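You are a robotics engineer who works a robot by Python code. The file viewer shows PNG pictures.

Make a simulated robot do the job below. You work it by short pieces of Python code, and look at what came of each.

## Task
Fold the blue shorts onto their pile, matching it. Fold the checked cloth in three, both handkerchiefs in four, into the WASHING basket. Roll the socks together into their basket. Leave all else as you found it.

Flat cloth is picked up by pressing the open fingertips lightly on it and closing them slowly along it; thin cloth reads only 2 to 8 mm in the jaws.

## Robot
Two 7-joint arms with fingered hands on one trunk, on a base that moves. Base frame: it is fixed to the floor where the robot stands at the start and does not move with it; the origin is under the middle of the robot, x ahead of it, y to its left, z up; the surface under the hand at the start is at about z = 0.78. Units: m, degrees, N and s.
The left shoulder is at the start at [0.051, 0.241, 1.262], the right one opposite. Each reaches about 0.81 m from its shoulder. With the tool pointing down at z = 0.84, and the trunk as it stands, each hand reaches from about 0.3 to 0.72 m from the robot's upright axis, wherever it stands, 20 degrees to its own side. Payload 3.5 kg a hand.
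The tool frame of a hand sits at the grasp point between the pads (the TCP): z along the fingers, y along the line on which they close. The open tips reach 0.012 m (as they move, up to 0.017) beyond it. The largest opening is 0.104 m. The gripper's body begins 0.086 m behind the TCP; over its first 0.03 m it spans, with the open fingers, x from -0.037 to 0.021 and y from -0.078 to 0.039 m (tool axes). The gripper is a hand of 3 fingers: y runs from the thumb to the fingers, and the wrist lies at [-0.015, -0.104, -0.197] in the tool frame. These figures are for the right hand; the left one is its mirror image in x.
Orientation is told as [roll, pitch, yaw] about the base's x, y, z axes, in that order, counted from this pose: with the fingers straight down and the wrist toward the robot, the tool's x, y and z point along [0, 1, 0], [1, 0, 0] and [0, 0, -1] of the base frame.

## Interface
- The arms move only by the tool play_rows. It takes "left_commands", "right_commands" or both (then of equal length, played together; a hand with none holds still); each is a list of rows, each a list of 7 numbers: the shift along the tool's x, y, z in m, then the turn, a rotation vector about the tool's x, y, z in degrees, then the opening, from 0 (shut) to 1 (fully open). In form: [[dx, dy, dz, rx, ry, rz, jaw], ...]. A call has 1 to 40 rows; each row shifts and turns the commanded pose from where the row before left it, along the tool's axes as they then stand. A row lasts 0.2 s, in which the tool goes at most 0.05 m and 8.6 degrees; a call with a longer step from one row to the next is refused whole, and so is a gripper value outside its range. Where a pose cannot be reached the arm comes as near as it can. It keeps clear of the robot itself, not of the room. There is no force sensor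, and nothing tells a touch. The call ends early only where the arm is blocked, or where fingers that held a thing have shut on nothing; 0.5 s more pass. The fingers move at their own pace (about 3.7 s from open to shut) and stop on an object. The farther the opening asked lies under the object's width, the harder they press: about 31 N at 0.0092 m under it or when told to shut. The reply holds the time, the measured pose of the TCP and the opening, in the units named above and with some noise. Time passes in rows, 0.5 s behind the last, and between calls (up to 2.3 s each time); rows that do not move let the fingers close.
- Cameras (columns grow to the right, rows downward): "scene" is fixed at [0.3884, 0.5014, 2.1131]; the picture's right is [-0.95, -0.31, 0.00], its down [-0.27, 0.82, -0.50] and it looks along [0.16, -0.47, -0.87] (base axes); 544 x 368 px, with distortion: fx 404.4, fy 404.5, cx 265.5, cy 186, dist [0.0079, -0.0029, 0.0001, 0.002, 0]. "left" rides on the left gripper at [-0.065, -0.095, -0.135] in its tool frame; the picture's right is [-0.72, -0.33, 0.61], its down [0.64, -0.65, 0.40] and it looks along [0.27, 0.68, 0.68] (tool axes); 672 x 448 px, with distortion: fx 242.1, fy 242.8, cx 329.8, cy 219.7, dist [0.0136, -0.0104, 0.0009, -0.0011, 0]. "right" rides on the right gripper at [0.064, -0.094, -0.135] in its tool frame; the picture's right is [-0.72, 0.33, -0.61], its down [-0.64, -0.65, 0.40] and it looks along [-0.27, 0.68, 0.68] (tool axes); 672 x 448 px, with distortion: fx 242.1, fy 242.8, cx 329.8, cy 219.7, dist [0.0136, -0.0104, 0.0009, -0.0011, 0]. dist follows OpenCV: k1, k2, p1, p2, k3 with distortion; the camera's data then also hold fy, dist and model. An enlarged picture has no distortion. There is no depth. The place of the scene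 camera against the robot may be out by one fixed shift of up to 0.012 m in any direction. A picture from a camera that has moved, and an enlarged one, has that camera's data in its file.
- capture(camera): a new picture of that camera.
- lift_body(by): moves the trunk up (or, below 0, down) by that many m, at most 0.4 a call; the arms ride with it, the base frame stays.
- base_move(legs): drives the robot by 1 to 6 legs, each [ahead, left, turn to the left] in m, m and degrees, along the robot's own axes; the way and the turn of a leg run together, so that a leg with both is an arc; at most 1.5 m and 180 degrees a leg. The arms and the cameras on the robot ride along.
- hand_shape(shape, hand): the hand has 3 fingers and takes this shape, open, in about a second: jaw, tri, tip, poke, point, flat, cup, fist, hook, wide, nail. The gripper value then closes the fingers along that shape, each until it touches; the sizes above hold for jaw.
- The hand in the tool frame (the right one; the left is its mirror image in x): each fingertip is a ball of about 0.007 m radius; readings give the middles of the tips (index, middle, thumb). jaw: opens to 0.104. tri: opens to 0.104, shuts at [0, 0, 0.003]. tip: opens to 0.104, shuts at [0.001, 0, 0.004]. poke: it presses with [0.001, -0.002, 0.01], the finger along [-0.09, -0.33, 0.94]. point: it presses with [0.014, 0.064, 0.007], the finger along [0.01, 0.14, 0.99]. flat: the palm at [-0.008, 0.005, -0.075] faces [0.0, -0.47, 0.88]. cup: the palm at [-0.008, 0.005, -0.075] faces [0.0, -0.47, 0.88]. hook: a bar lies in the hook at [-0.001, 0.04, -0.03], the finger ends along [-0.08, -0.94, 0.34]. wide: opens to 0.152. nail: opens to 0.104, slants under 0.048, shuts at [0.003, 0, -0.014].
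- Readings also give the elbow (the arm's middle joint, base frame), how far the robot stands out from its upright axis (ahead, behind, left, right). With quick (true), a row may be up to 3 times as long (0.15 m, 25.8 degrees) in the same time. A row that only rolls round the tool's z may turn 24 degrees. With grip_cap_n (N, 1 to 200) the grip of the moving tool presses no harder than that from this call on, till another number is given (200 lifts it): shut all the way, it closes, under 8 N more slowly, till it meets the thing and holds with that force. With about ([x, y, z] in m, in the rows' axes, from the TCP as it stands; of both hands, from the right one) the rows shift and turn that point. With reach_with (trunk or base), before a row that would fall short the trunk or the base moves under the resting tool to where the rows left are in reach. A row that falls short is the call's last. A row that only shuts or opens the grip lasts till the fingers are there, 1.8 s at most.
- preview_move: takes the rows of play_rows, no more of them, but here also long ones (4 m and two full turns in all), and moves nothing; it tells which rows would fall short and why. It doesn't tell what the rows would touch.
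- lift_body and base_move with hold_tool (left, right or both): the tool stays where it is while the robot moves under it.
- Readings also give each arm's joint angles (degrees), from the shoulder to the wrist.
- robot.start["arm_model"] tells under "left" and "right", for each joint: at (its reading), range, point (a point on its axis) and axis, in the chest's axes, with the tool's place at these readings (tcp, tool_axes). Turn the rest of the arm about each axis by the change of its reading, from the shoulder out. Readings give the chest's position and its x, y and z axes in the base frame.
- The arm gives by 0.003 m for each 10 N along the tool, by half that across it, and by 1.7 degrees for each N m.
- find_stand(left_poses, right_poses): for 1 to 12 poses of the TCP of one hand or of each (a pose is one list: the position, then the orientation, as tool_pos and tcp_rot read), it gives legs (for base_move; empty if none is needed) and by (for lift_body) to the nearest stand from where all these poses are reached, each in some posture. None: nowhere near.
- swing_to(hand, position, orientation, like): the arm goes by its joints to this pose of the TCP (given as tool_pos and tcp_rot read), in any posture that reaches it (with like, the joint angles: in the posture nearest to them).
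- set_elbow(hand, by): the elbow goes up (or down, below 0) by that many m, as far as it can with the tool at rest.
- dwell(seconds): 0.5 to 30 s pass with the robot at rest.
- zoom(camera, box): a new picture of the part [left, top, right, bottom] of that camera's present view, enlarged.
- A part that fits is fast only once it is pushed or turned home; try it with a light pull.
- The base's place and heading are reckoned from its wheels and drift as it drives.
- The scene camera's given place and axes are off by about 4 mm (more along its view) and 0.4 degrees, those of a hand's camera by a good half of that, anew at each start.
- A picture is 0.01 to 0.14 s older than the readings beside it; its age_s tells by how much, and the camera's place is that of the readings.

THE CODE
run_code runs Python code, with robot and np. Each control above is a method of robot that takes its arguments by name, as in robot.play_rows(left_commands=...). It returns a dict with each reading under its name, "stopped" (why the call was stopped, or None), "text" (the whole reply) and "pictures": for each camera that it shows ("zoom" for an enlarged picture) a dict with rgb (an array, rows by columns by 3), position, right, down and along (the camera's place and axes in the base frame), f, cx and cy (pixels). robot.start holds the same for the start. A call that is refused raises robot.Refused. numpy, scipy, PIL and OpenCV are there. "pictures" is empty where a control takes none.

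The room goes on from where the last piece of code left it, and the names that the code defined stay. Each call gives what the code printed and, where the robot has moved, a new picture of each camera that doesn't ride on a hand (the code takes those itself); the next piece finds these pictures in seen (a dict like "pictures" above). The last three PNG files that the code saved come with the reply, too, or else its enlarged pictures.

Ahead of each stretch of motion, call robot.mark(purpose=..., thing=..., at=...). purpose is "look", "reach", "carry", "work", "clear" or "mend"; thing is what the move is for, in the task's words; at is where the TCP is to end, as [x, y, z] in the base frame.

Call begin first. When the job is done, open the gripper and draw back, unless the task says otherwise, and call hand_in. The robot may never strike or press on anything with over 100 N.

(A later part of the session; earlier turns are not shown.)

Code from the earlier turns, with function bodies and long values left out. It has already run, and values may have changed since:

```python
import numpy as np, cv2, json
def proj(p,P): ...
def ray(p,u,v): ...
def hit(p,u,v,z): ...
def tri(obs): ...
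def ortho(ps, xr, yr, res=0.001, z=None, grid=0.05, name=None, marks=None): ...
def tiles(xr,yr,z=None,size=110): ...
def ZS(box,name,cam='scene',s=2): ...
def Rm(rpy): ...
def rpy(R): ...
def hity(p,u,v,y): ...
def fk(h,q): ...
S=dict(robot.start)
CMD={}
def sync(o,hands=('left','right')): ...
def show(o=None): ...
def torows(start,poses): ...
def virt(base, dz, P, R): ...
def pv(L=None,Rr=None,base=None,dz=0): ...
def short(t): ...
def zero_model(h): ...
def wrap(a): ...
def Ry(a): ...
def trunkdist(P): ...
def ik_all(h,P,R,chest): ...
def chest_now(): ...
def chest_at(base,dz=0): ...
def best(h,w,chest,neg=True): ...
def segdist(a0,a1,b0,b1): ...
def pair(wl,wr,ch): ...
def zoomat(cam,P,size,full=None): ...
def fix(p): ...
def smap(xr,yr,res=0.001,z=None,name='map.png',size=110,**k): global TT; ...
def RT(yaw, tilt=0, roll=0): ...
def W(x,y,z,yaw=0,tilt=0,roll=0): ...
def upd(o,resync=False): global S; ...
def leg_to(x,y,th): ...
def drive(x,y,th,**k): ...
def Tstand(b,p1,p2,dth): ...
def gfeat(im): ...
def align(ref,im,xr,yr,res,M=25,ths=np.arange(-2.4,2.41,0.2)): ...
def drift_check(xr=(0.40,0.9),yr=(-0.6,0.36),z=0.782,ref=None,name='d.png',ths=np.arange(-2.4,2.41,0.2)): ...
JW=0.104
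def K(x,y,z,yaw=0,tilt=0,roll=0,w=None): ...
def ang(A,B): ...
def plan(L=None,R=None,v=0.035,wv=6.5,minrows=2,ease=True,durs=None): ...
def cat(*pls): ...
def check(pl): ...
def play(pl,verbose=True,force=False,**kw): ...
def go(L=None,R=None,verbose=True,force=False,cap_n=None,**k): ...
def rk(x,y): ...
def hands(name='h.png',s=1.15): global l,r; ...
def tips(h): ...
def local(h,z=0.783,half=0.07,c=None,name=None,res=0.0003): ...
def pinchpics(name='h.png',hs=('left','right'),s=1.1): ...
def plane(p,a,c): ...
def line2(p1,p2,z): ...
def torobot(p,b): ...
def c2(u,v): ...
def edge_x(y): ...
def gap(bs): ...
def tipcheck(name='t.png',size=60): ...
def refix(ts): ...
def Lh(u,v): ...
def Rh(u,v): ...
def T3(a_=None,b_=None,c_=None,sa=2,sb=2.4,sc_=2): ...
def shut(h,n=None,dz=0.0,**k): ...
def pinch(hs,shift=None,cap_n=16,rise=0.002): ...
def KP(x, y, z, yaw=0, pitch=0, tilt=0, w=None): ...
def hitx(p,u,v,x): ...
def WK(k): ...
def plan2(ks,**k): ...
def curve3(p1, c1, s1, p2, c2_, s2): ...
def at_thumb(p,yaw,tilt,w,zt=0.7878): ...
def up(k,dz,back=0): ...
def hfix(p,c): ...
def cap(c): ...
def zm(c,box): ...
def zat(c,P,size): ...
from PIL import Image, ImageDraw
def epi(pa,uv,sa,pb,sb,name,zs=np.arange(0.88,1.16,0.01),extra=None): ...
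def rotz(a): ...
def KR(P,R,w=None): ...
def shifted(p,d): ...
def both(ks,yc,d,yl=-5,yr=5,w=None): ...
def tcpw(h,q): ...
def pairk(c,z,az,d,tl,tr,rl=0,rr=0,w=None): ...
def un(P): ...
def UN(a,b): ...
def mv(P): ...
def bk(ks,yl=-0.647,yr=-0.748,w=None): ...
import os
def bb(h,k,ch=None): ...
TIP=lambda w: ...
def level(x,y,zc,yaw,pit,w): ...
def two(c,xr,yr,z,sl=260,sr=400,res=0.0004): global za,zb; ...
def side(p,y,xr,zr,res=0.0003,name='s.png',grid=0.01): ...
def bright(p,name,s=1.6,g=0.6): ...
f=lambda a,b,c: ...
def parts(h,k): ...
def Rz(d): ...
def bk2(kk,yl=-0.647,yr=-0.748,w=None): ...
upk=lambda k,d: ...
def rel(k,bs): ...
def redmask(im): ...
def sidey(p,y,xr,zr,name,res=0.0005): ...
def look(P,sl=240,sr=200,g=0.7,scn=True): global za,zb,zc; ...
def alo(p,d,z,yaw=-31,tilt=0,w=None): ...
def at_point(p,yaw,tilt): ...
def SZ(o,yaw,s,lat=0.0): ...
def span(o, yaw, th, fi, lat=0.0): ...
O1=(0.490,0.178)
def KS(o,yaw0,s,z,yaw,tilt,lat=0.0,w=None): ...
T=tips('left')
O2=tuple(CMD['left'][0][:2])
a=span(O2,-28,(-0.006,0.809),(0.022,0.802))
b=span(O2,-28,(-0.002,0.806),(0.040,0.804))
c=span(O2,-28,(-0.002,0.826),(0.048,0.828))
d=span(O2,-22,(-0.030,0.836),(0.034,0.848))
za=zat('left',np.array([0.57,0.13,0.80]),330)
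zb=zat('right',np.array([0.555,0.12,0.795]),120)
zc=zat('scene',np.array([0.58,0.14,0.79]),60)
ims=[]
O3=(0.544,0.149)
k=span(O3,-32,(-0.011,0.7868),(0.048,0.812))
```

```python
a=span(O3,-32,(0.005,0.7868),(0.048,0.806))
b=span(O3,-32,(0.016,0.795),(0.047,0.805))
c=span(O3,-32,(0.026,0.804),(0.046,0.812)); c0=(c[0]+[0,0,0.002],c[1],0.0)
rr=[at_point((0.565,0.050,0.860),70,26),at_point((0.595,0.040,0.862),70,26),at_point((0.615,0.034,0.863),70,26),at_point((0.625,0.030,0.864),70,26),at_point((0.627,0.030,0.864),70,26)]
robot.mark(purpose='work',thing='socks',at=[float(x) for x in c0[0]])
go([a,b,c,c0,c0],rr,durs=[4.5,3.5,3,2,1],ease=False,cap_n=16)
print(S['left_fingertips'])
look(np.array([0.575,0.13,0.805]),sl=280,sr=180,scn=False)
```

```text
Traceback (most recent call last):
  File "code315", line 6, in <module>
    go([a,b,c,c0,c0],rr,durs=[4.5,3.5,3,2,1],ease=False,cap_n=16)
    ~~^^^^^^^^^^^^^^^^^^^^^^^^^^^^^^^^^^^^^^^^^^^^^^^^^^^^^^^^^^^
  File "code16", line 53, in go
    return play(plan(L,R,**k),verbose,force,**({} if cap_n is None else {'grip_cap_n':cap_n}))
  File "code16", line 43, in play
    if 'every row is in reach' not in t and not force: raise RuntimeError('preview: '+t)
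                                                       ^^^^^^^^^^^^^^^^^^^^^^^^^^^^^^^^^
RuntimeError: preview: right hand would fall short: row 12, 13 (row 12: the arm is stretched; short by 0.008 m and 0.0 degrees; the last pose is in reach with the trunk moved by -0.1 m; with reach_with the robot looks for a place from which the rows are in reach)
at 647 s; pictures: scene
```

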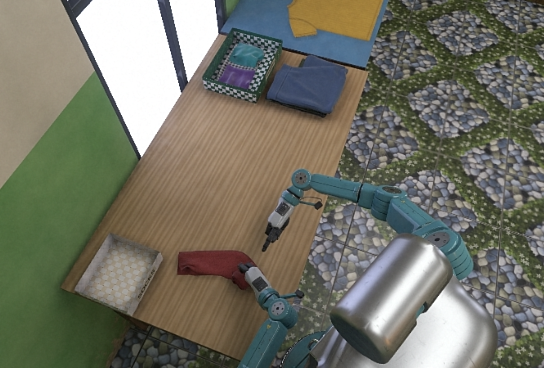

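```python
rr=[at_point((0.565,0.045,0.861),65,26),at_point((0.595,0.030,0.865),58,26),at_point((0.617,0.018,0.868),52,26),at_point((0.628,0.012,0.870),49,26),at_point((0.630,0.011,0.870),48,26)]
robot.mark(purpose='work',thing='socks',at=[float(x) for x in c0[0]])
go([a,b,c,c0,c0],rr,durs=[4.5,3.5,3,2,1],ease=False,cap_n=16)
print(S['left_fingertips'])
look(np.array([0.575,0.13,0.805]),sl=280,sr=180,scn=False)
```

```text
t 649.9 base [0.1505, 0.3044, -26.2] chest [0.187, 0.2839, 1.2228]
left [0.5745, 0.1294, 0.8147] [-0.2, -24.5, -32.1] w 0.0142 err [ 0.8 -1.1  1.9] q [31.1, 22.3, -72.8, 107.4, -28.6, -71.8, 76.1] el [0.465, 0.514, 0.961]
right [0.5992, -0.043, 0.8491] [0.2, -26.0, 48.1] w 0.0 err [-0.7  0.4  0.9] q [50.2, 30.5, -51.2, 64.3, 112.7, -52.4, -78.4] el [0.219, -0.149, 1.037]
[[-0.0061, 0.012, 0.0028], [0.0096, 0.0137, 0.0024], [-0.0005, -0.0083, 0.0005]]
at 650 s; pictures: scene, h.png
```

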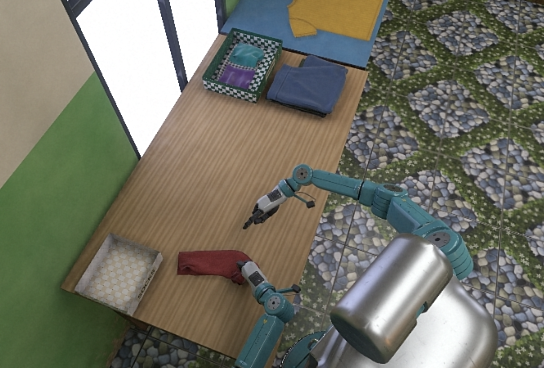

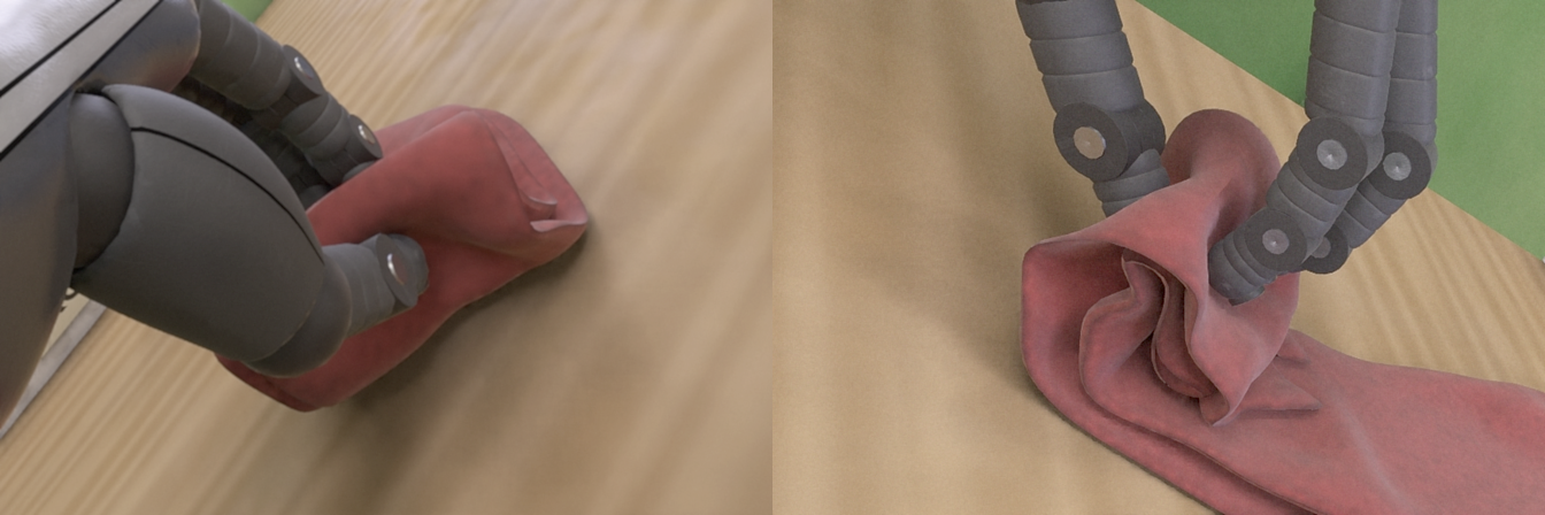

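```python
robot.mark(purpose='work',thing='socks',at=[0.635,0.119,0.840])
go([K(0.582,0.127,0.833,-27,14),K(0.607,0.121,0.848,-16,-4),K(0.635,0.119,0.840,-4,-21)],durs=[2,2.5,2.5],cap_n=16)
print(S['left_fingertips'])
look(np.array([0.625,0.12,0.81]),sl=300,sr=200,scn=True)
```

```text
t 652.4 base [0.1505, 0.3044, -26.2] chest [0.187, 0.2839, 1.2227]
left [0.6352, 0.1176, 0.842] [-0.2, 20.9, -4.3] w 0.0116 err [ 0.2 -1.4  2. ] q [48.6, 2.6, -44.3, 77.0, 16.0, -99.0, 63.0] el [0.503, 0.389, 1.01]
right [0.5992, -0.0431, 0.849] [0.1, -26.0, 48.2] w 0.0 err [-0.7  0.3  0.8] q [50.2, 30.6, -51.1, 64.4, 112.7, -52.4, -78.4] el [0.219, -0.149, 1.037]
[[-0.0063, 0.0106, 0.003], [0.0107, 0.0116, 0.0026], [-0.0001, -0.0086, 0.0013]]
at 652 s; pictures: scene, h.png, zc.png
```

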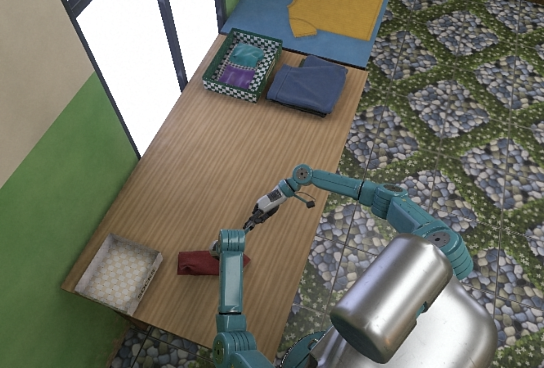

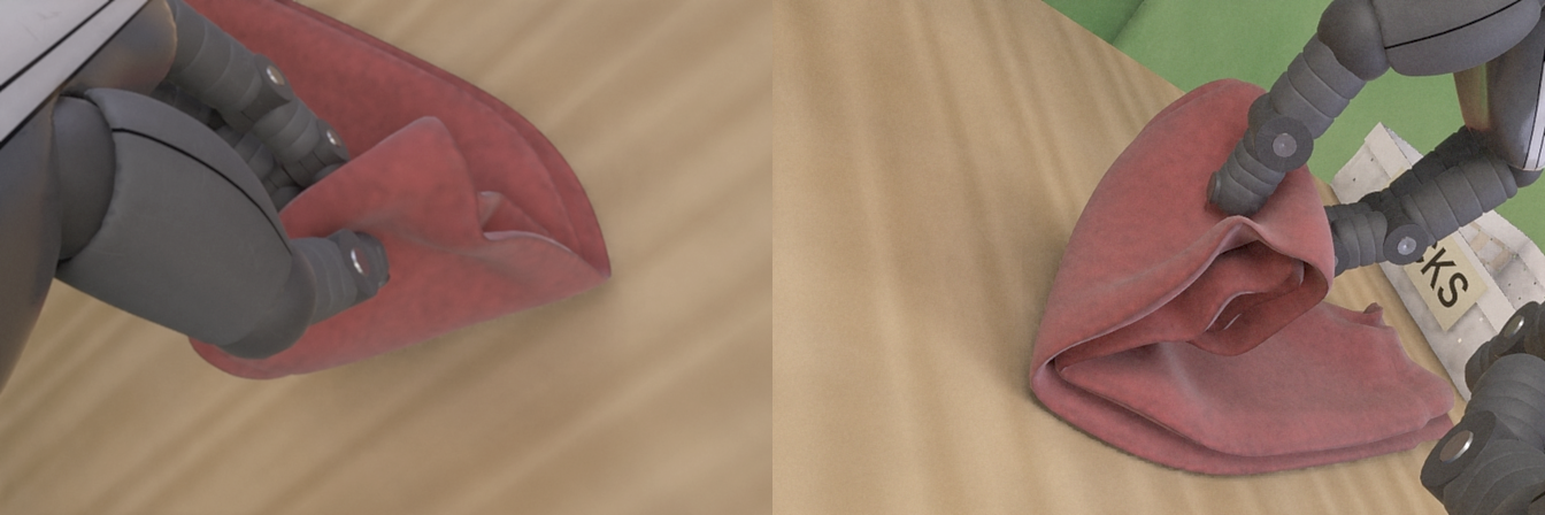

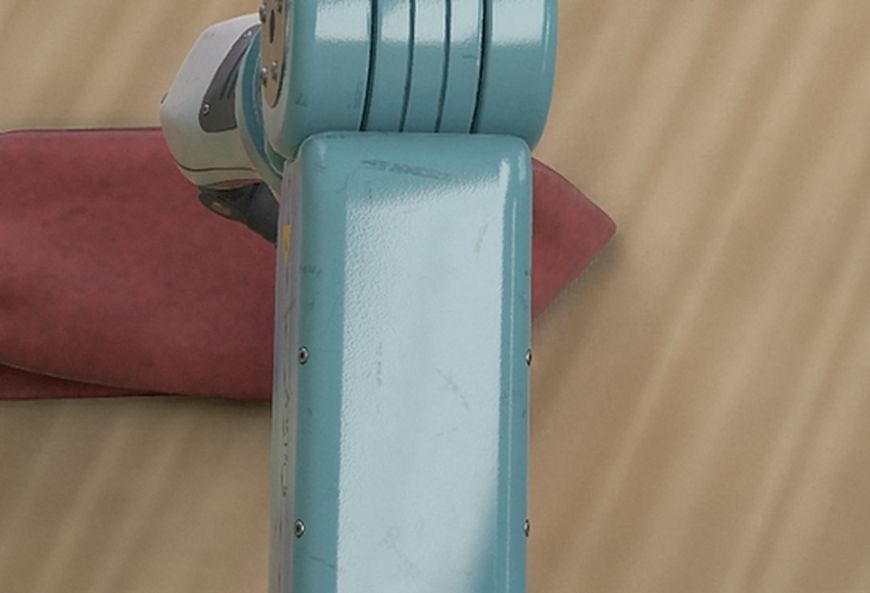

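```python
za=zat('left',np.array([0.615,0.12,0.80]),380); zb=zat('right',np.array([0.62,0.11,0.81]),150)
bright(zb,'zb.png',1.5,0.7)
ims=[]
for p in (za,zb):
    ortho([p],(0.52,0.72),(0.03,0.21),0.0003,0.788,name='a.png',grid=0.02); ims.append(np.array(Image.open('a.png'))); os.remove('a.png')
Image.fromarray(np.hstack(ims)).save('ab.png')
```

```text
at 652 s; pictures: zb.png, ab.png
```

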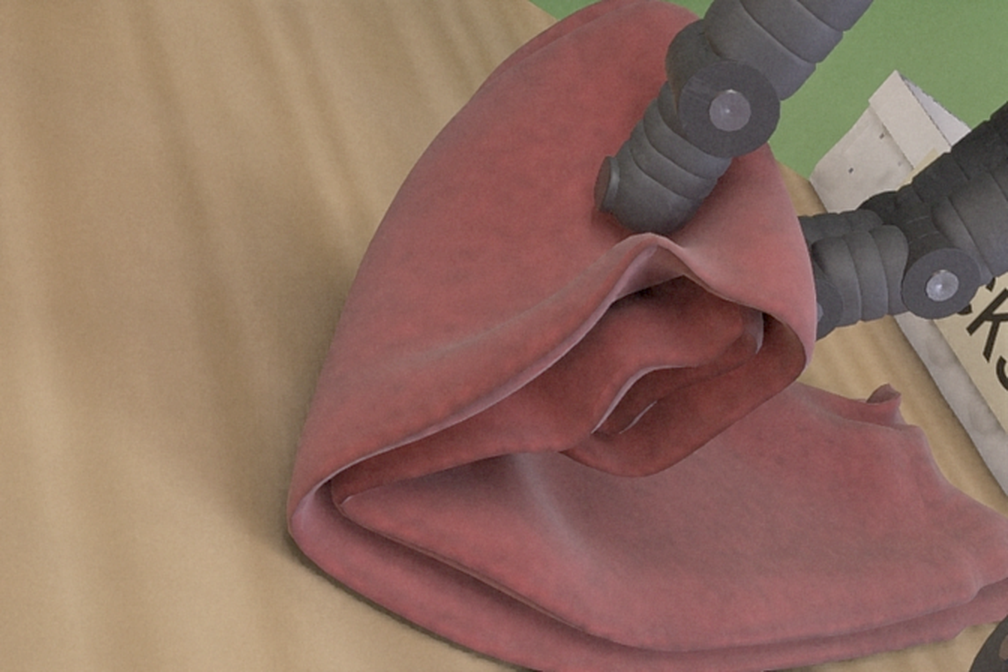

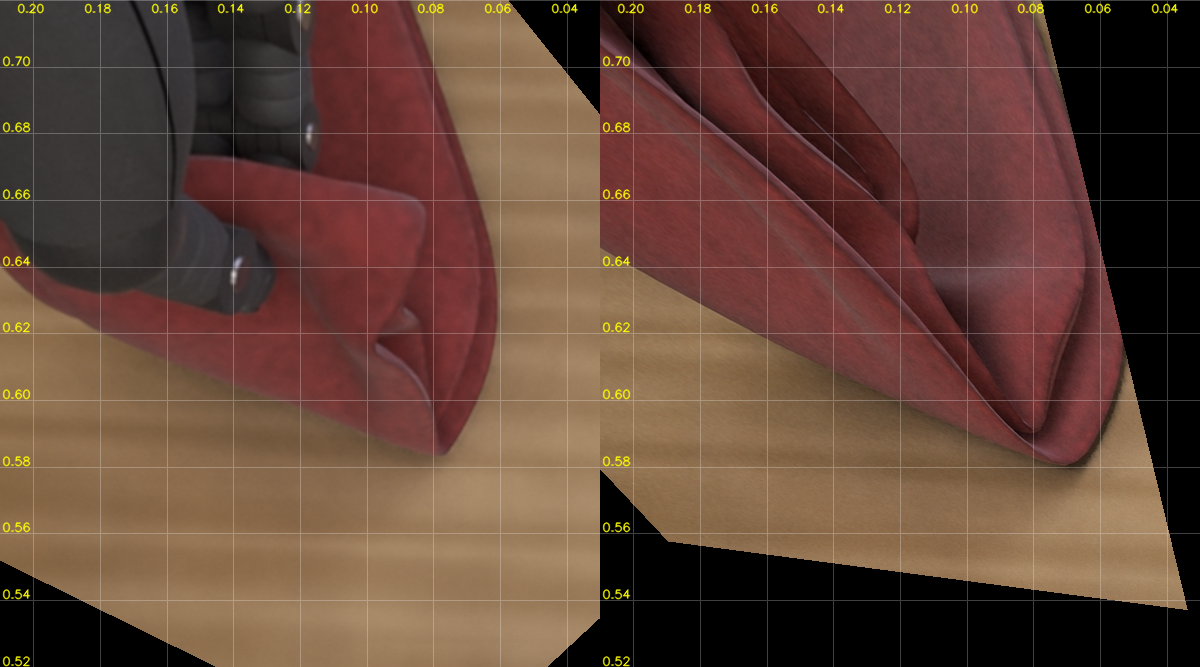

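```python
robot.mark(purpose='work',thing='socks',at=[0.650,0.120,0.811])
go([K(0.646,0.119,0.828,0,-27),K(0.650,0.120,0.811,2,-31)],durs=[1.5,2],cap_n=16)
print(S['left_fingertips'],tips('left'))
look(np.array([0.635,0.12,0.80]),sl=320,sr=170,scn=False)
```

```text
t 653.6 base [0.1505, 0.3044, -26.2] chest [0.1871, 0.2838, 1.2227]
left [0.6515, 0.1186, 0.8133] [0.1, 30.6, 1.9] w 0.0116 err [ 1.5 -1.4  2.3] q [52.4, -0.8, -38.9, 59.1, 20.8, -94.2, 60.9] el [0.509, 0.368, 1.026]
right [0.5992, -0.0431, 0.849] [0.1, -26.0, 48.2] w 0.0 err [-0.7  0.3  0.8] q [50.2, 30.6, -51.2, 64.4, 112.7, -52.4, -78.4] el [0.219, -0.149, 1.037]
[[-0.0063, 0.0106, 0.003], [0.0108, 0.0109, 0.0036], [-0.0001, -0.0086, 0.0013]] [[0.6593 0.1126 0.8053]
 [0.6587 0.1297 0.8047]
 [0.6434 0.1182 0.8166]]
at 654 s; pictures: scene, h.png
```

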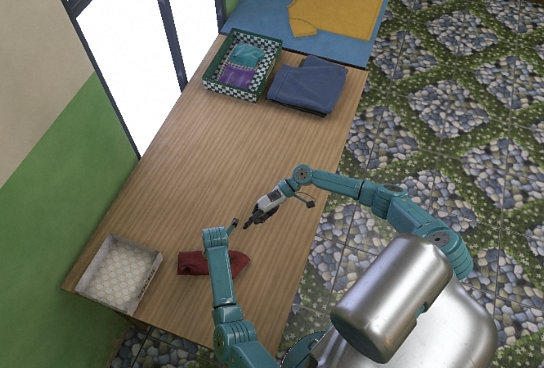

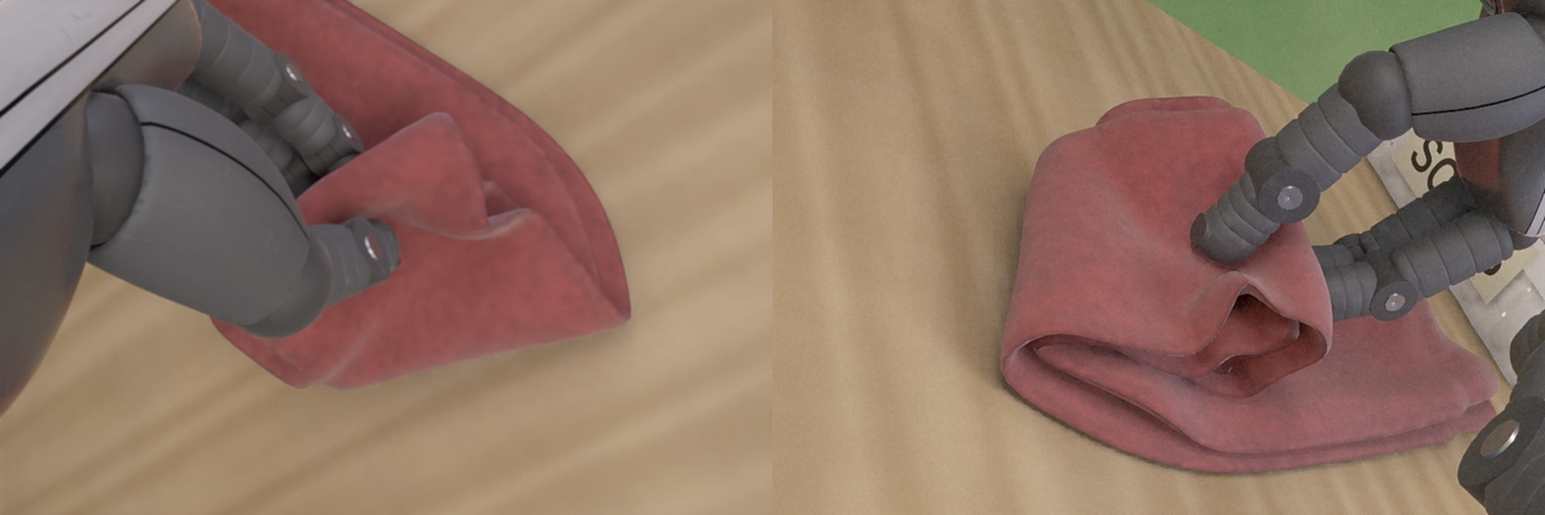

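```python
O4=tuple(CMD['left'][0][:2])
a=span(O4,2,(-0.007,0.812),(0.024,0.803))
b=span(O4,3,(-0.002,0.810),(0.044,0.806))
c=span(O4,5,(-0.002,0.832),(0.052,0.834))
d=span(O4,10,(-0.040,0.840),(0.032,0.856))
robot.mark(purpose='clear',thing='socks',at=[float(x) for x in d[0]])
go([a,b,c,d],durs=[4,3.5,2.5,3],ease=False,cap_n=16)
look(np.array([0.635,0.12,0.80]),sl=320,sr=180,scn=True)
```

```text
t 657.5 base [0.1505, 0.3044, -26.2] chest [0.1871, 0.2838, 1.2221]
left [0.6462, 0.1185, 0.8532] [-0.3, -13.7, 10.0] w 0.0571 err [ 0.6 -0.7  2.2] q [44.7, 1.1, -62.2, 83.9, -17.7, -104.1, 87.6] el [0.479, 0.386, 0.99]
right [0.5992, -0.0431, 0.8492] [0.1, -26.0, 48.2] w 0.0 err [-0.7  0.3  1. ] q [50.3, 30.7, -51.2, 64.5, 112.7, -52.4, -78.3] el [0.219, -0.15, 1.036]
at 657 s; pictures: scene, h.png, zc.png
```

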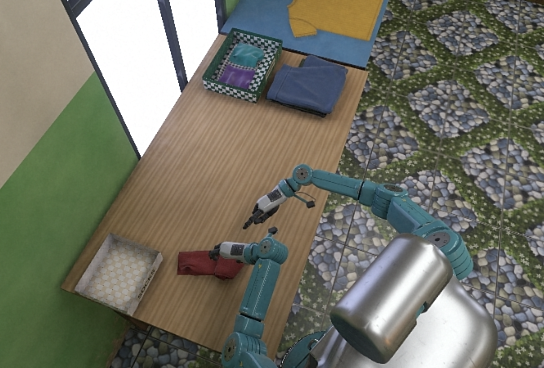

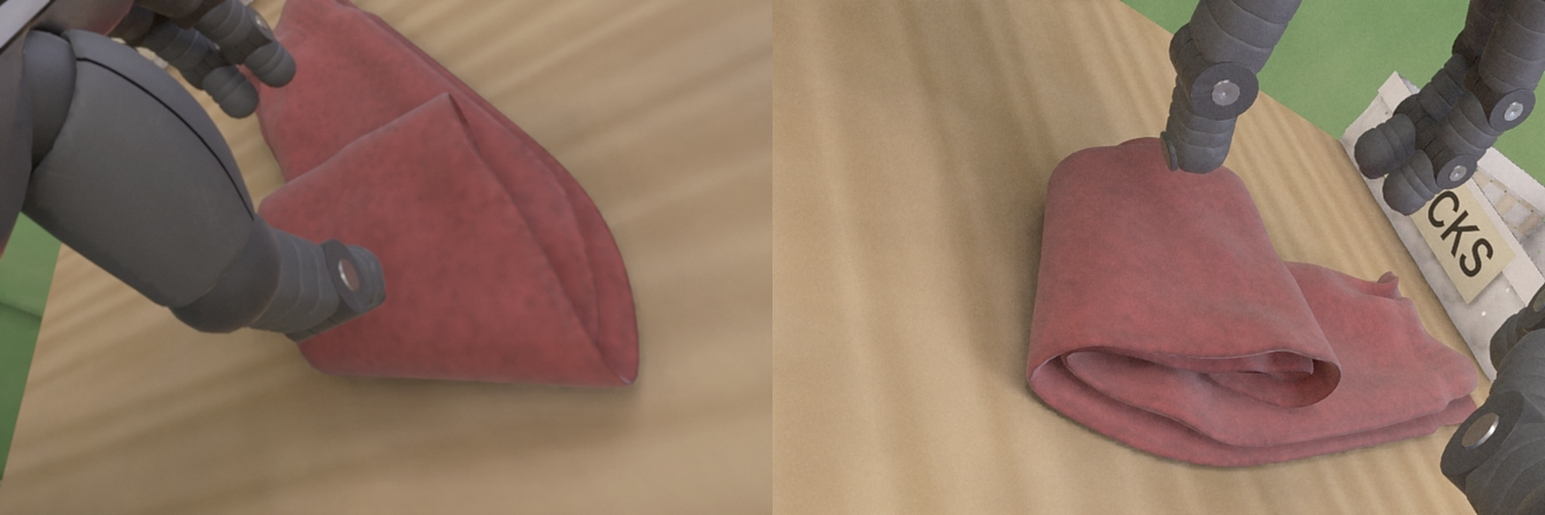

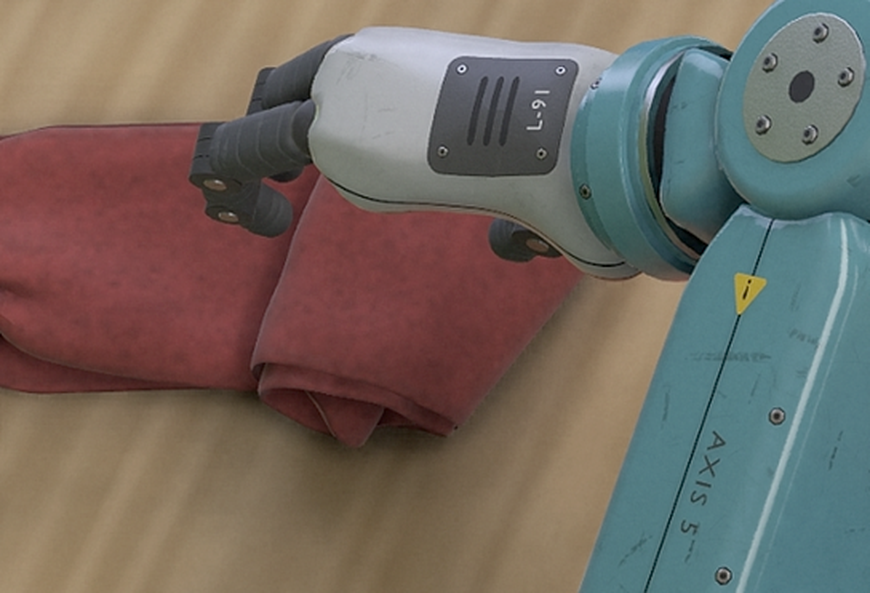

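```python
za=zat('left',np.array([0.64,0.125,0.80]),400); zb=zat('right',np.array([0.63,0.10,0.795]),130); zc=zat('scene',np.array([0.70,0.14,0.79]),110)
bright(zb,'zb.png',1.5,0.7)
ims=[]
for p in (za,fix(zc)):
    ortho([p],(0.56,0.86),(0.03,0.23),0.00035,0.795,name='a.png',grid=0.02); ims.append(np.array(Image.open('a.png'))); os.remove('a.png')
Image.fromarray(np.hstack(ims)).save('ab.png')
```

```text
at 657 s; pictures: zb.png, ab.png
```

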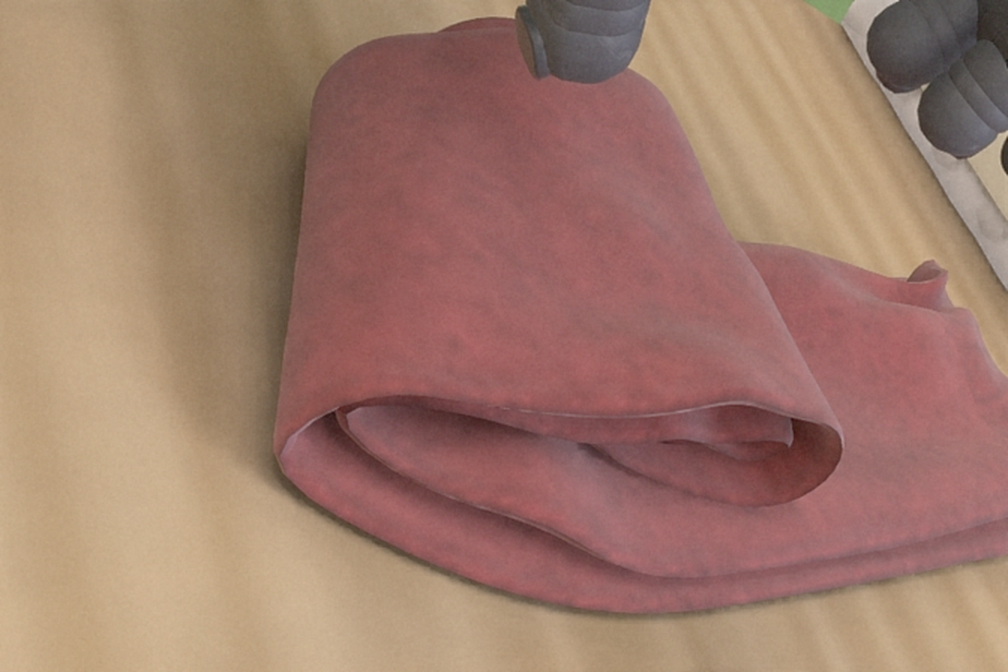

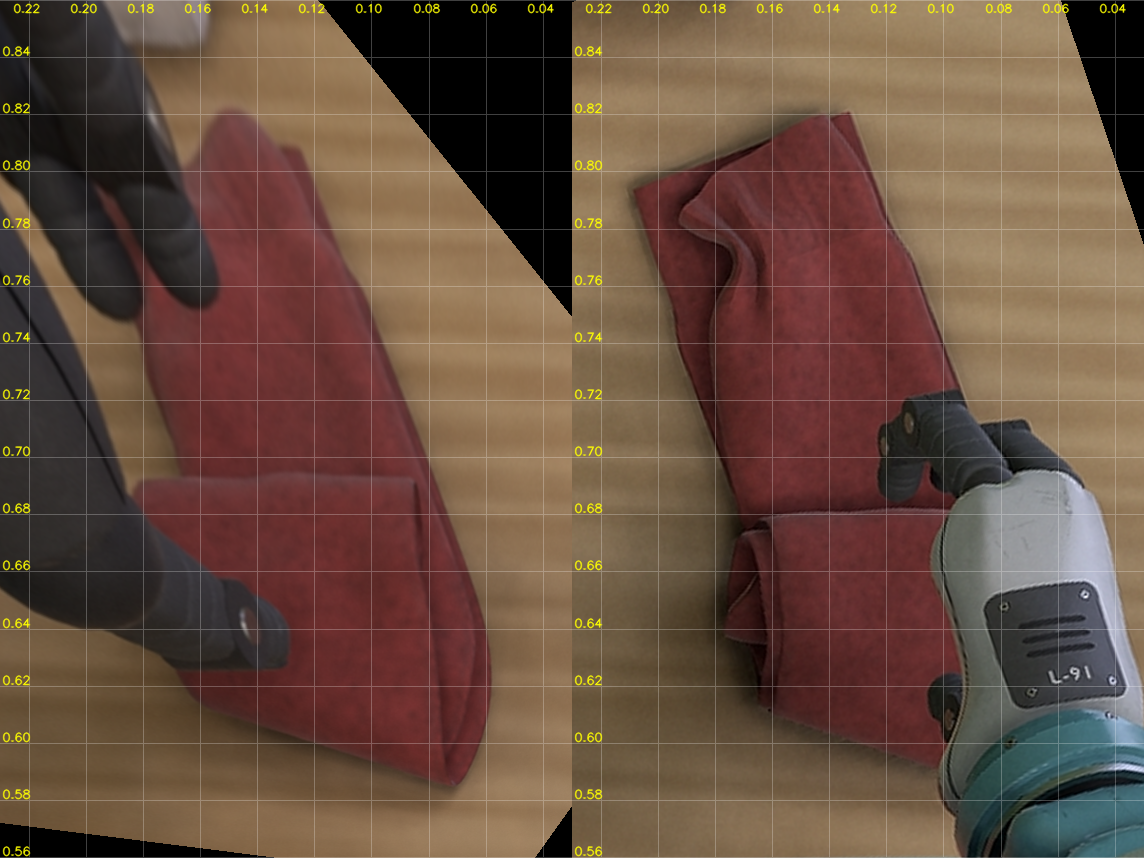

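```python
O5=(0.600,0.123)
tests={'grip':span(O5,-3,(-0.011,0.7868),(0.068,0.815)),'top':K(0.69,0.13,0.855,12,-6,0,0),'lay':K(0.719,0.138,0.815,24,-30,0,0),'lay2':K(0.719,0.138,0.815,24,-20,0,0),
'grip2':span((0.675,0.122),22,(-0.011,0.7868),(0.075,0.817)),'lay3':K(0.80,0.168,0.815,22,-28,0,0),'lay3b':K(0.80,0.168,0.815,22,-10,0,0),'bask':K(0.97,0.24,0.83,10,10,0,0),'bask2':K(0.97,0.24,0.83,10,-20,0,0)}
for n,k in tests.items(): print(n,bb('left',k))
```

```text
grip (25.9, [33, 4, -62, 86, -32, -89, 83])
top (34.3, [87, 11, -106, 76, 54, -80, 113])
lay (28.8, [67, 6, -60, 44, 45, -84, 83])
lay2 (32.3, [76, 9, -91, 53, 59, -77, 100])
grip2 (19.8, [71, -3, -108, 57, 27, -95, 126])
lay3 (-25.9, None)
lay3b (20.4, [62, -2, -35, 35, 1, -78, 73])
bask (-35.1, None)
bask2 (-70.9, None)
at 657 s; pictures: none, as the robot has not moved
```

```python
k=span(O5,-2,(-0.012,0.7865),(0.069,0.814)); print(k[0],k[2]*JW)
robot.mark(purpose='reach',thing='socks',at=[float(x) for x in k[0]])
go([upk(span(O5,2,(-0.015,0.7868),(0.070,0.814)),0.028),k],durs=[3,2.5],cap_n=16)
print(tips('left'))
look(np.array([0.635,0.12,0.80]),sl=340,sr=180,scn=False)
```

```text
[0.6277 0.122  0.8032] 0.07104092587761719
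t 659.1 base [0.1505, 0.3044, -26.2] chest [0.1869, 0.284, 1.2222]
left [0.628, 0.1209, 0.8066] [-0.1, -19.5, -2.1] w 0.0719 err [ 0.3 -1.1  3.4] q [39.4, 6.6, -70.3, 86.4, -23.6, -92.9, 89.3] el [0.469, 0.422, 0.971]
right [0.599, -0.043, 0.8493] [0.1, -26.0, 48.2] w 0.0 err [-0.9  0.4  1.1] q [50.3, 30.6, -51.2, 64.5, 112.7, -52.4, -78.3] el [0.219, -0.15, 1.036]
[[0.6689 0.1141 0.8167]
 [0.6699 0.1308 0.8177]
 [0.5893 0.1222 0.7891]]
at 659 s; pictures: scene, h.png
```

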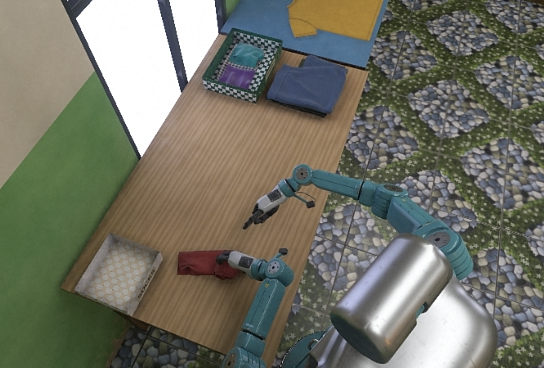

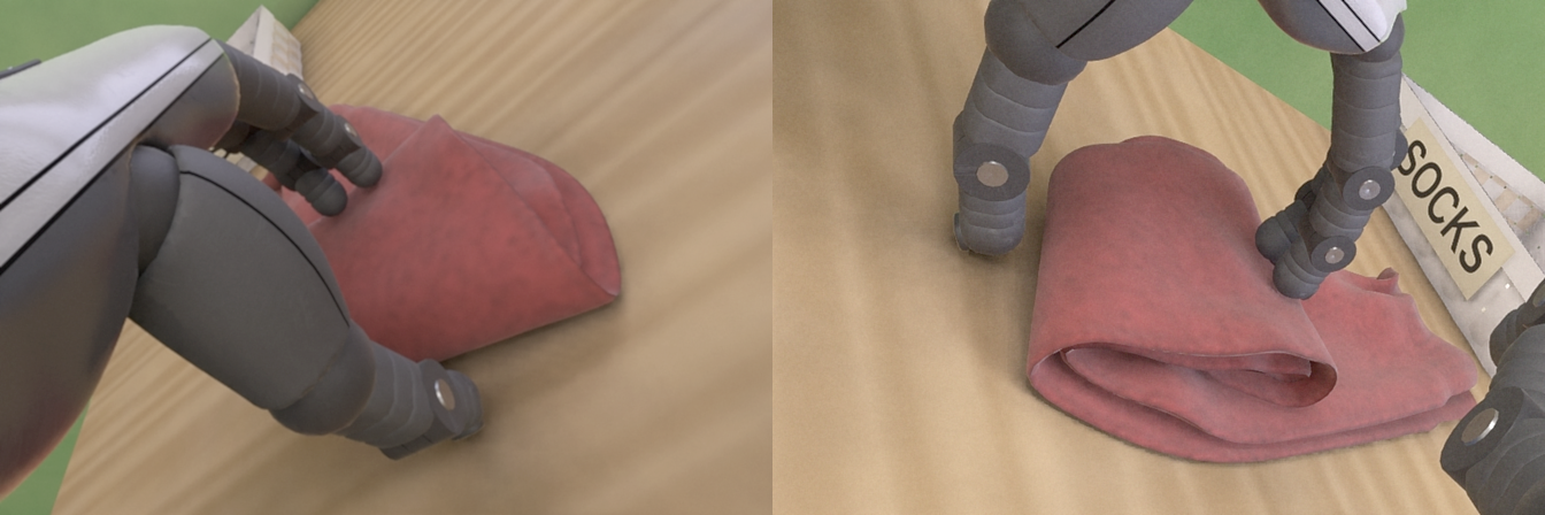

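```python
a=span(O5,-2,(0.008,0.7865),(0.069,0.807))
b=span(O5,-1,(0.028,0.799),(0.068,0.805))
c=span(O5,0,(0.045,0.809),(0.067,0.814)); c0=(c[0]+[0,0,0.003],c[1],0.0)
robot.mark(purpose='work',thing='socks',at=[float(x) for x in c0[0]])
go([a,b,c,c0,c0],durs=[5.5,5.5,4.5,2,1],ease=False,cap_n=16)
print(S['left_fingertips'])
look(np.array([0.65,0.12,0.805]),sl=300,sr=180,scn=False)
```

```text
t 663.4 base [0.1505, 0.3044, -26.2] chest [0.1871, 0.2839, 1.2227]
left [0.6562, 0.1224, 0.8188] [0.0, -15.5, 0.0] w 0.0168 err [ 0.7 -0.6  1.3] q [42.7, 6.8, -65.9, 84.6, -17.2, -92.3, 86.3] el [0.484, 0.417, 0.983]
right [0.5992, -0.0431, 0.849] [0.1, -26.0, 48.2] w 0.0 err [-0.7  0.3  0.8] q [50.2, 30.6, -51.1, 64.3, 112.7, -52.4, -78.5] el [0.219, -0.149, 1.037]
[[-0.0054, 0.0157, 0.0049], [0.0117, 0.015, 0.0037], [-0.0027, -0.0106, 0.0009]]
at 664 s; pictures: scene, h.png
```

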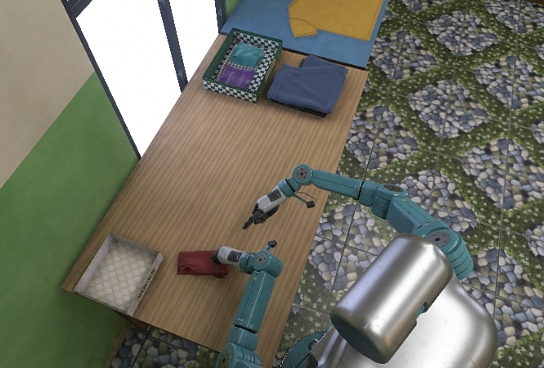

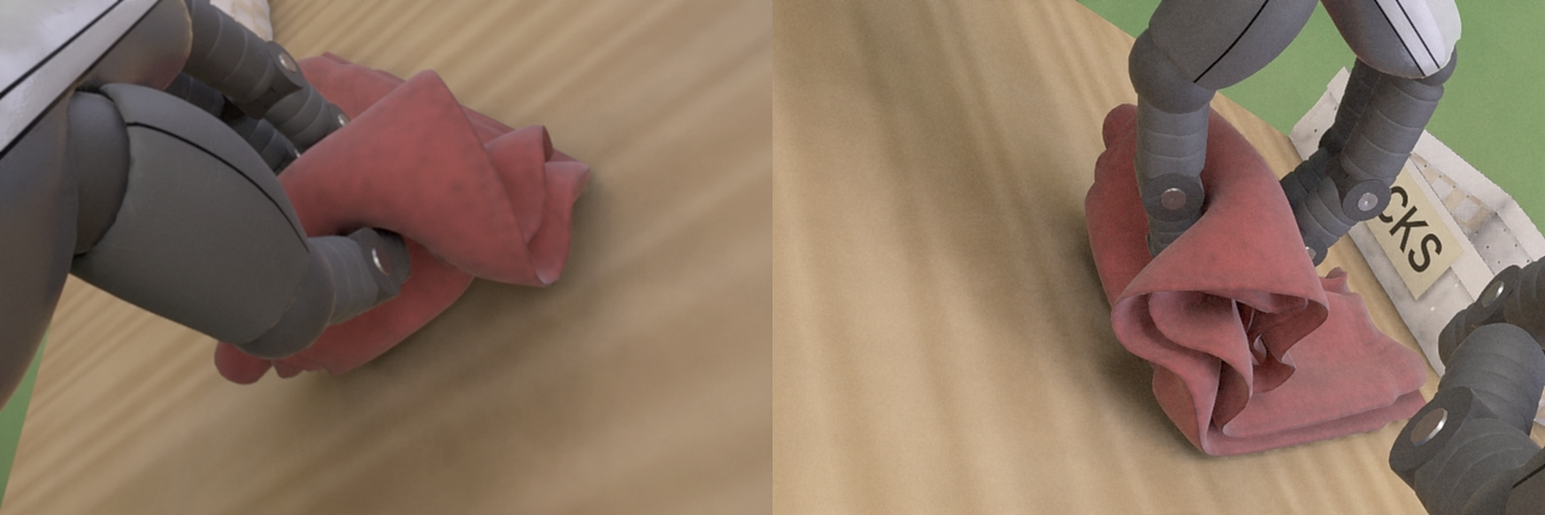

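```python
robot.mark(purpose='work',thing='socks',at=[0.710,0.136,0.843])
go([K(0.662,0.124,0.840,4,8),K(0.686,0.130,0.855,13,-8),K(0.710,0.136,0.843,21,-23)],durs=[2,2.5,2.5],cap_n=16)
print(S['left_fingertips'])
look(np.array([0.70,0.13,0.81]),sl=320,sr=170,scn=True)
```

```text
t 665.8 base [0.1505, 0.3044, -26.2] chest [0.1869, 0.2839, 1.2231]
left [0.7112, 0.1351, 0.845] [-0.3, 22.8, 20.8] w 0.0113 err [ 1.2 -0.9  2. ] q [56.3, 0.5, -36.9, 58.3, 14.2, -96.7, 76.0] el [0.525, 0.37, 1.043]
right [0.5991, -0.043, 0.849] [0.1, -26.0, 48.2] w 0.0 err [-0.8  0.4  0.8] q [50.2, 30.5, -51.1, 64.2, 112.7, -52.5, -78.5] el [0.219, -0.149, 1.037]
[[-0.0062, 0.0138, 0.004], [0.0108, 0.0128, 0.0045], [0.0001, -0.0118, 0.0025]]
at 667 s; pictures: scene, h.png, zc.png
```

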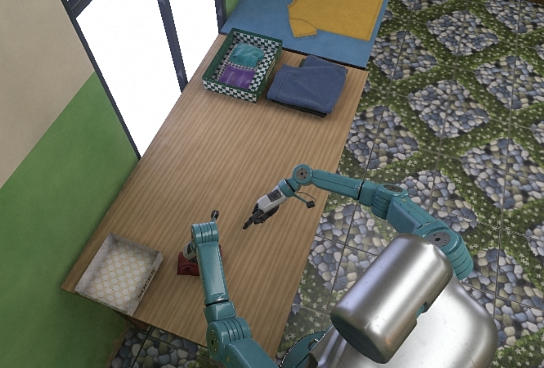

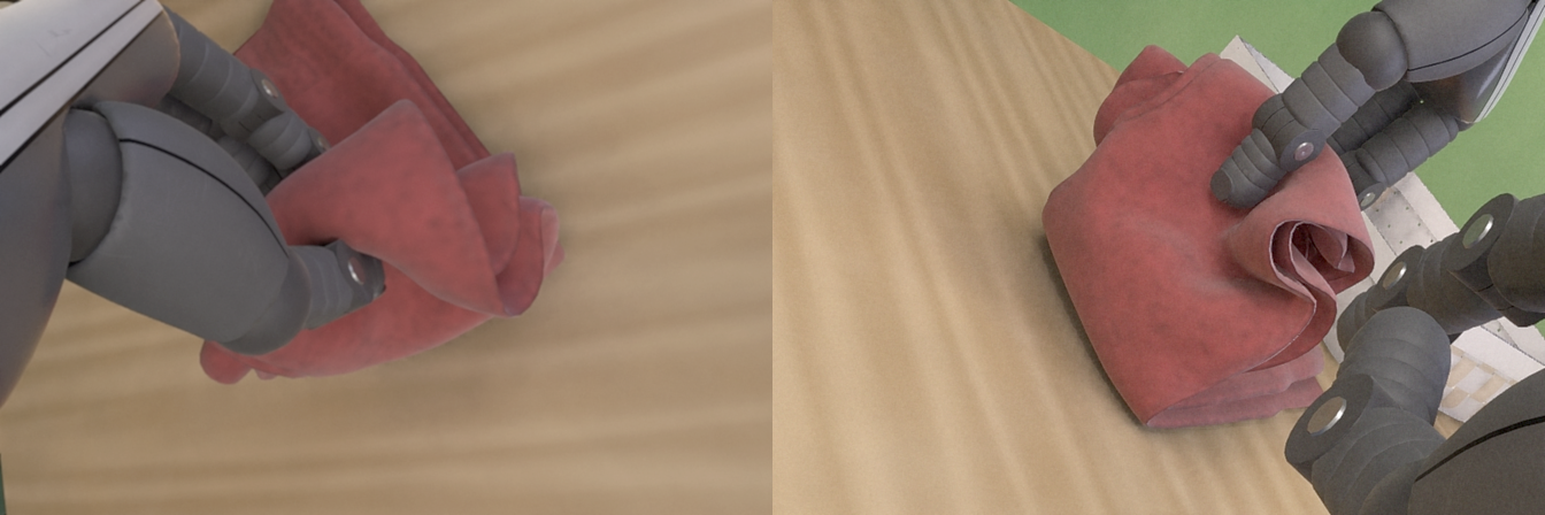

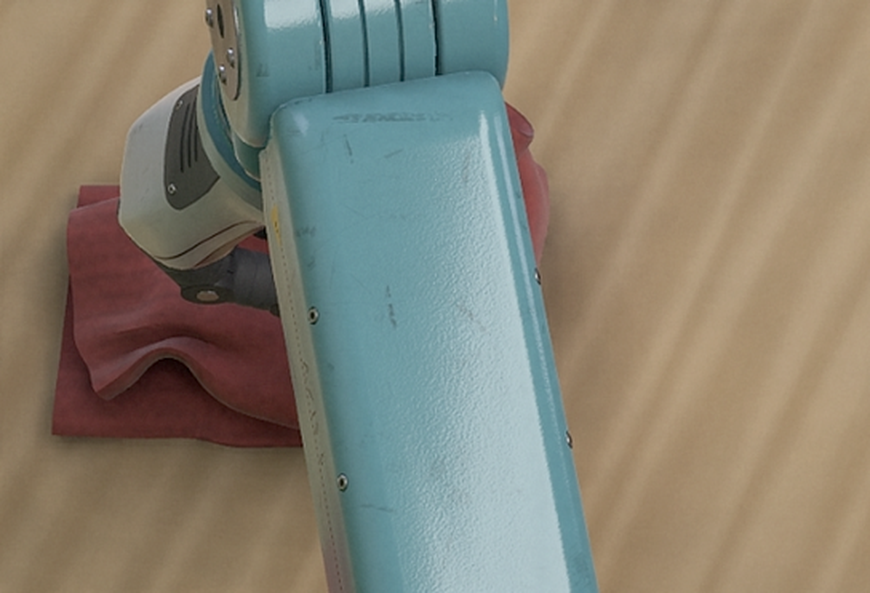

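```python
za=zat('left',np.array([0.70,0.13,0.81]),420); zb=zat('right',np.array([0.70,0.12,0.81]),130)
bright(zb,'zb.png',1.3,0.7); bright(za,'za.png',1.3,0.7)
ims=[]
for p in (za,zb):
    ortho([p],(0.62,0.84),(0.04,0.22),0.0003,0.786,name='a.png',grid=0.02); ims.append(np.array(Image.open('a.png'))); os.remove('a.png')
Image.fromarray(np.hstack(ims)).save('ab.png')
```

```text
at 667 s; pictures: zb.png, za.png, ab.png
```

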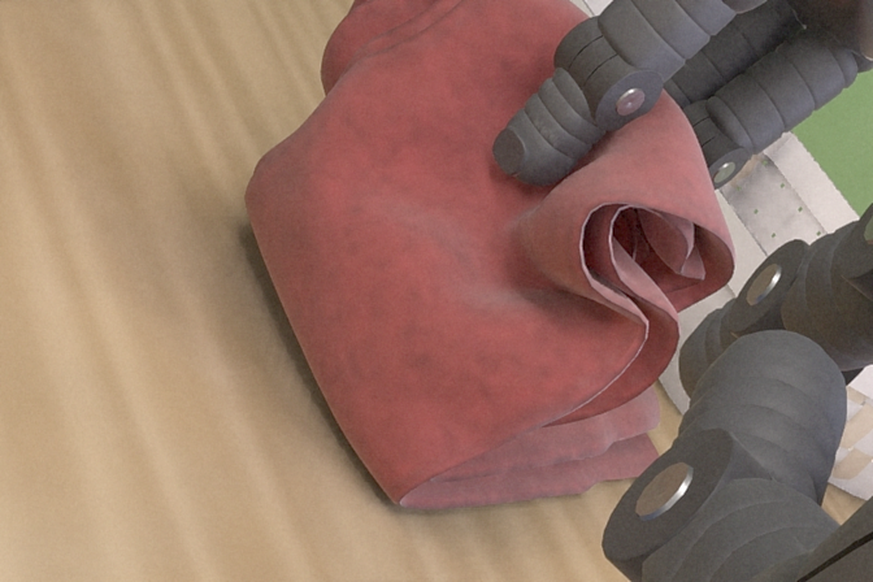

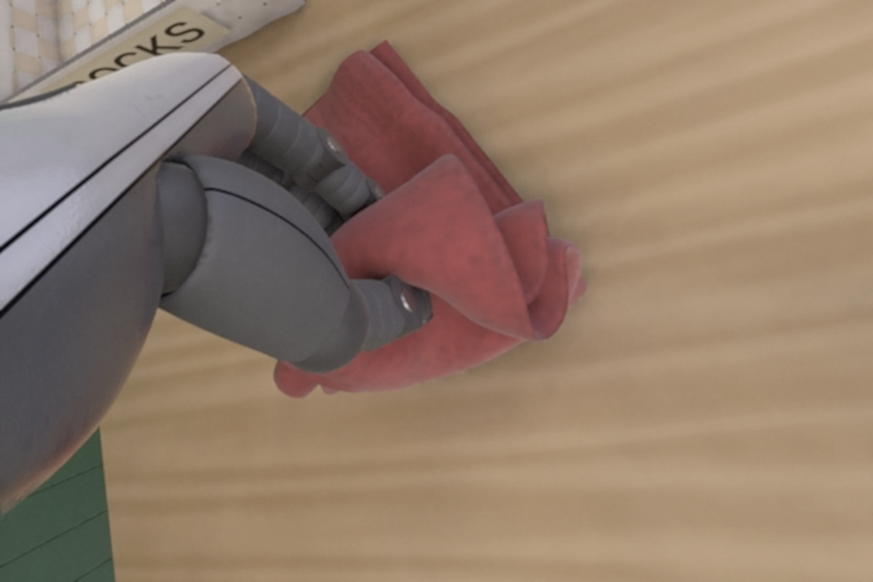

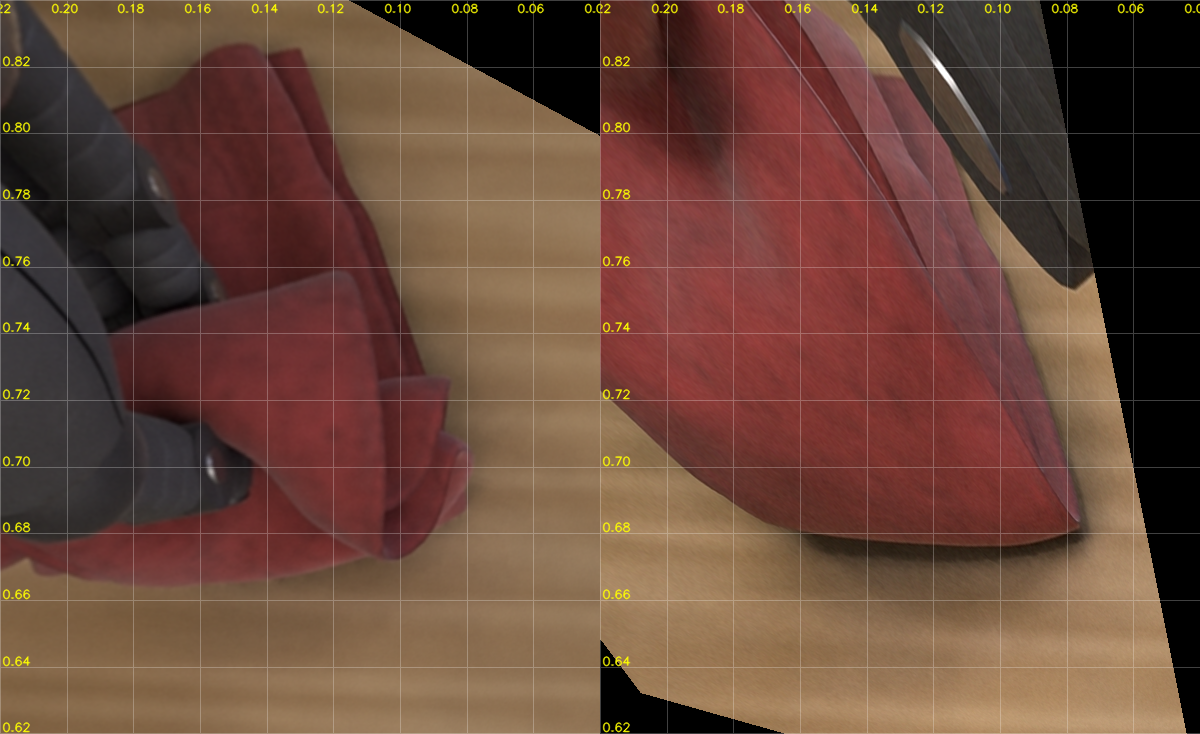

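```python
robot.mark(purpose='work',thing='socks',at=[0.719,0.136,0.813])
go([K(0.717,0.136,0.830,24,-28),K(0.719,0.136,0.813,25,-31)],durs=[1.5,2],cap_n=16)
print(S['left_fingertips'],tips('left'))
look(np.array([0.71,0.13,0.80]),sl=340,sr=150,scn=False)
```

```text
t 668.4 base [0.1505, 0.3044, -26.2] chest [0.1869, 0.2839, 1.2231]
left [0.7201, 0.1355, 0.8147] [0.0, 30.9, 24.8] w 0.0113 err [ 1.1 -0.5  1.7] q [60.3, -2.1, -32.2, 40.7, 18.4, -88.5, 73.0] el [0.53, 0.354, 1.063]
right [0.5991, -0.0431, 0.849] [0.1, -26.0, 48.2] w 0.0 err [-0.8  0.3  0.8] q [50.2, 30.5, -51.1, 64.2, 112.7, -52.5, -78.5] el [0.219, -0.149, 1.037]
[[-0.0046, 0.0132, 0.004], [0.0102, 0.0118, 0.003], [0.0001, -0.0118, 0.0025]] [[0.7304 0.1352 0.8045]
 [0.7236 0.1484 0.8061]
 [0.7097 0.1308 0.8186]]
at 669 s; pictures: scene, h.png
```

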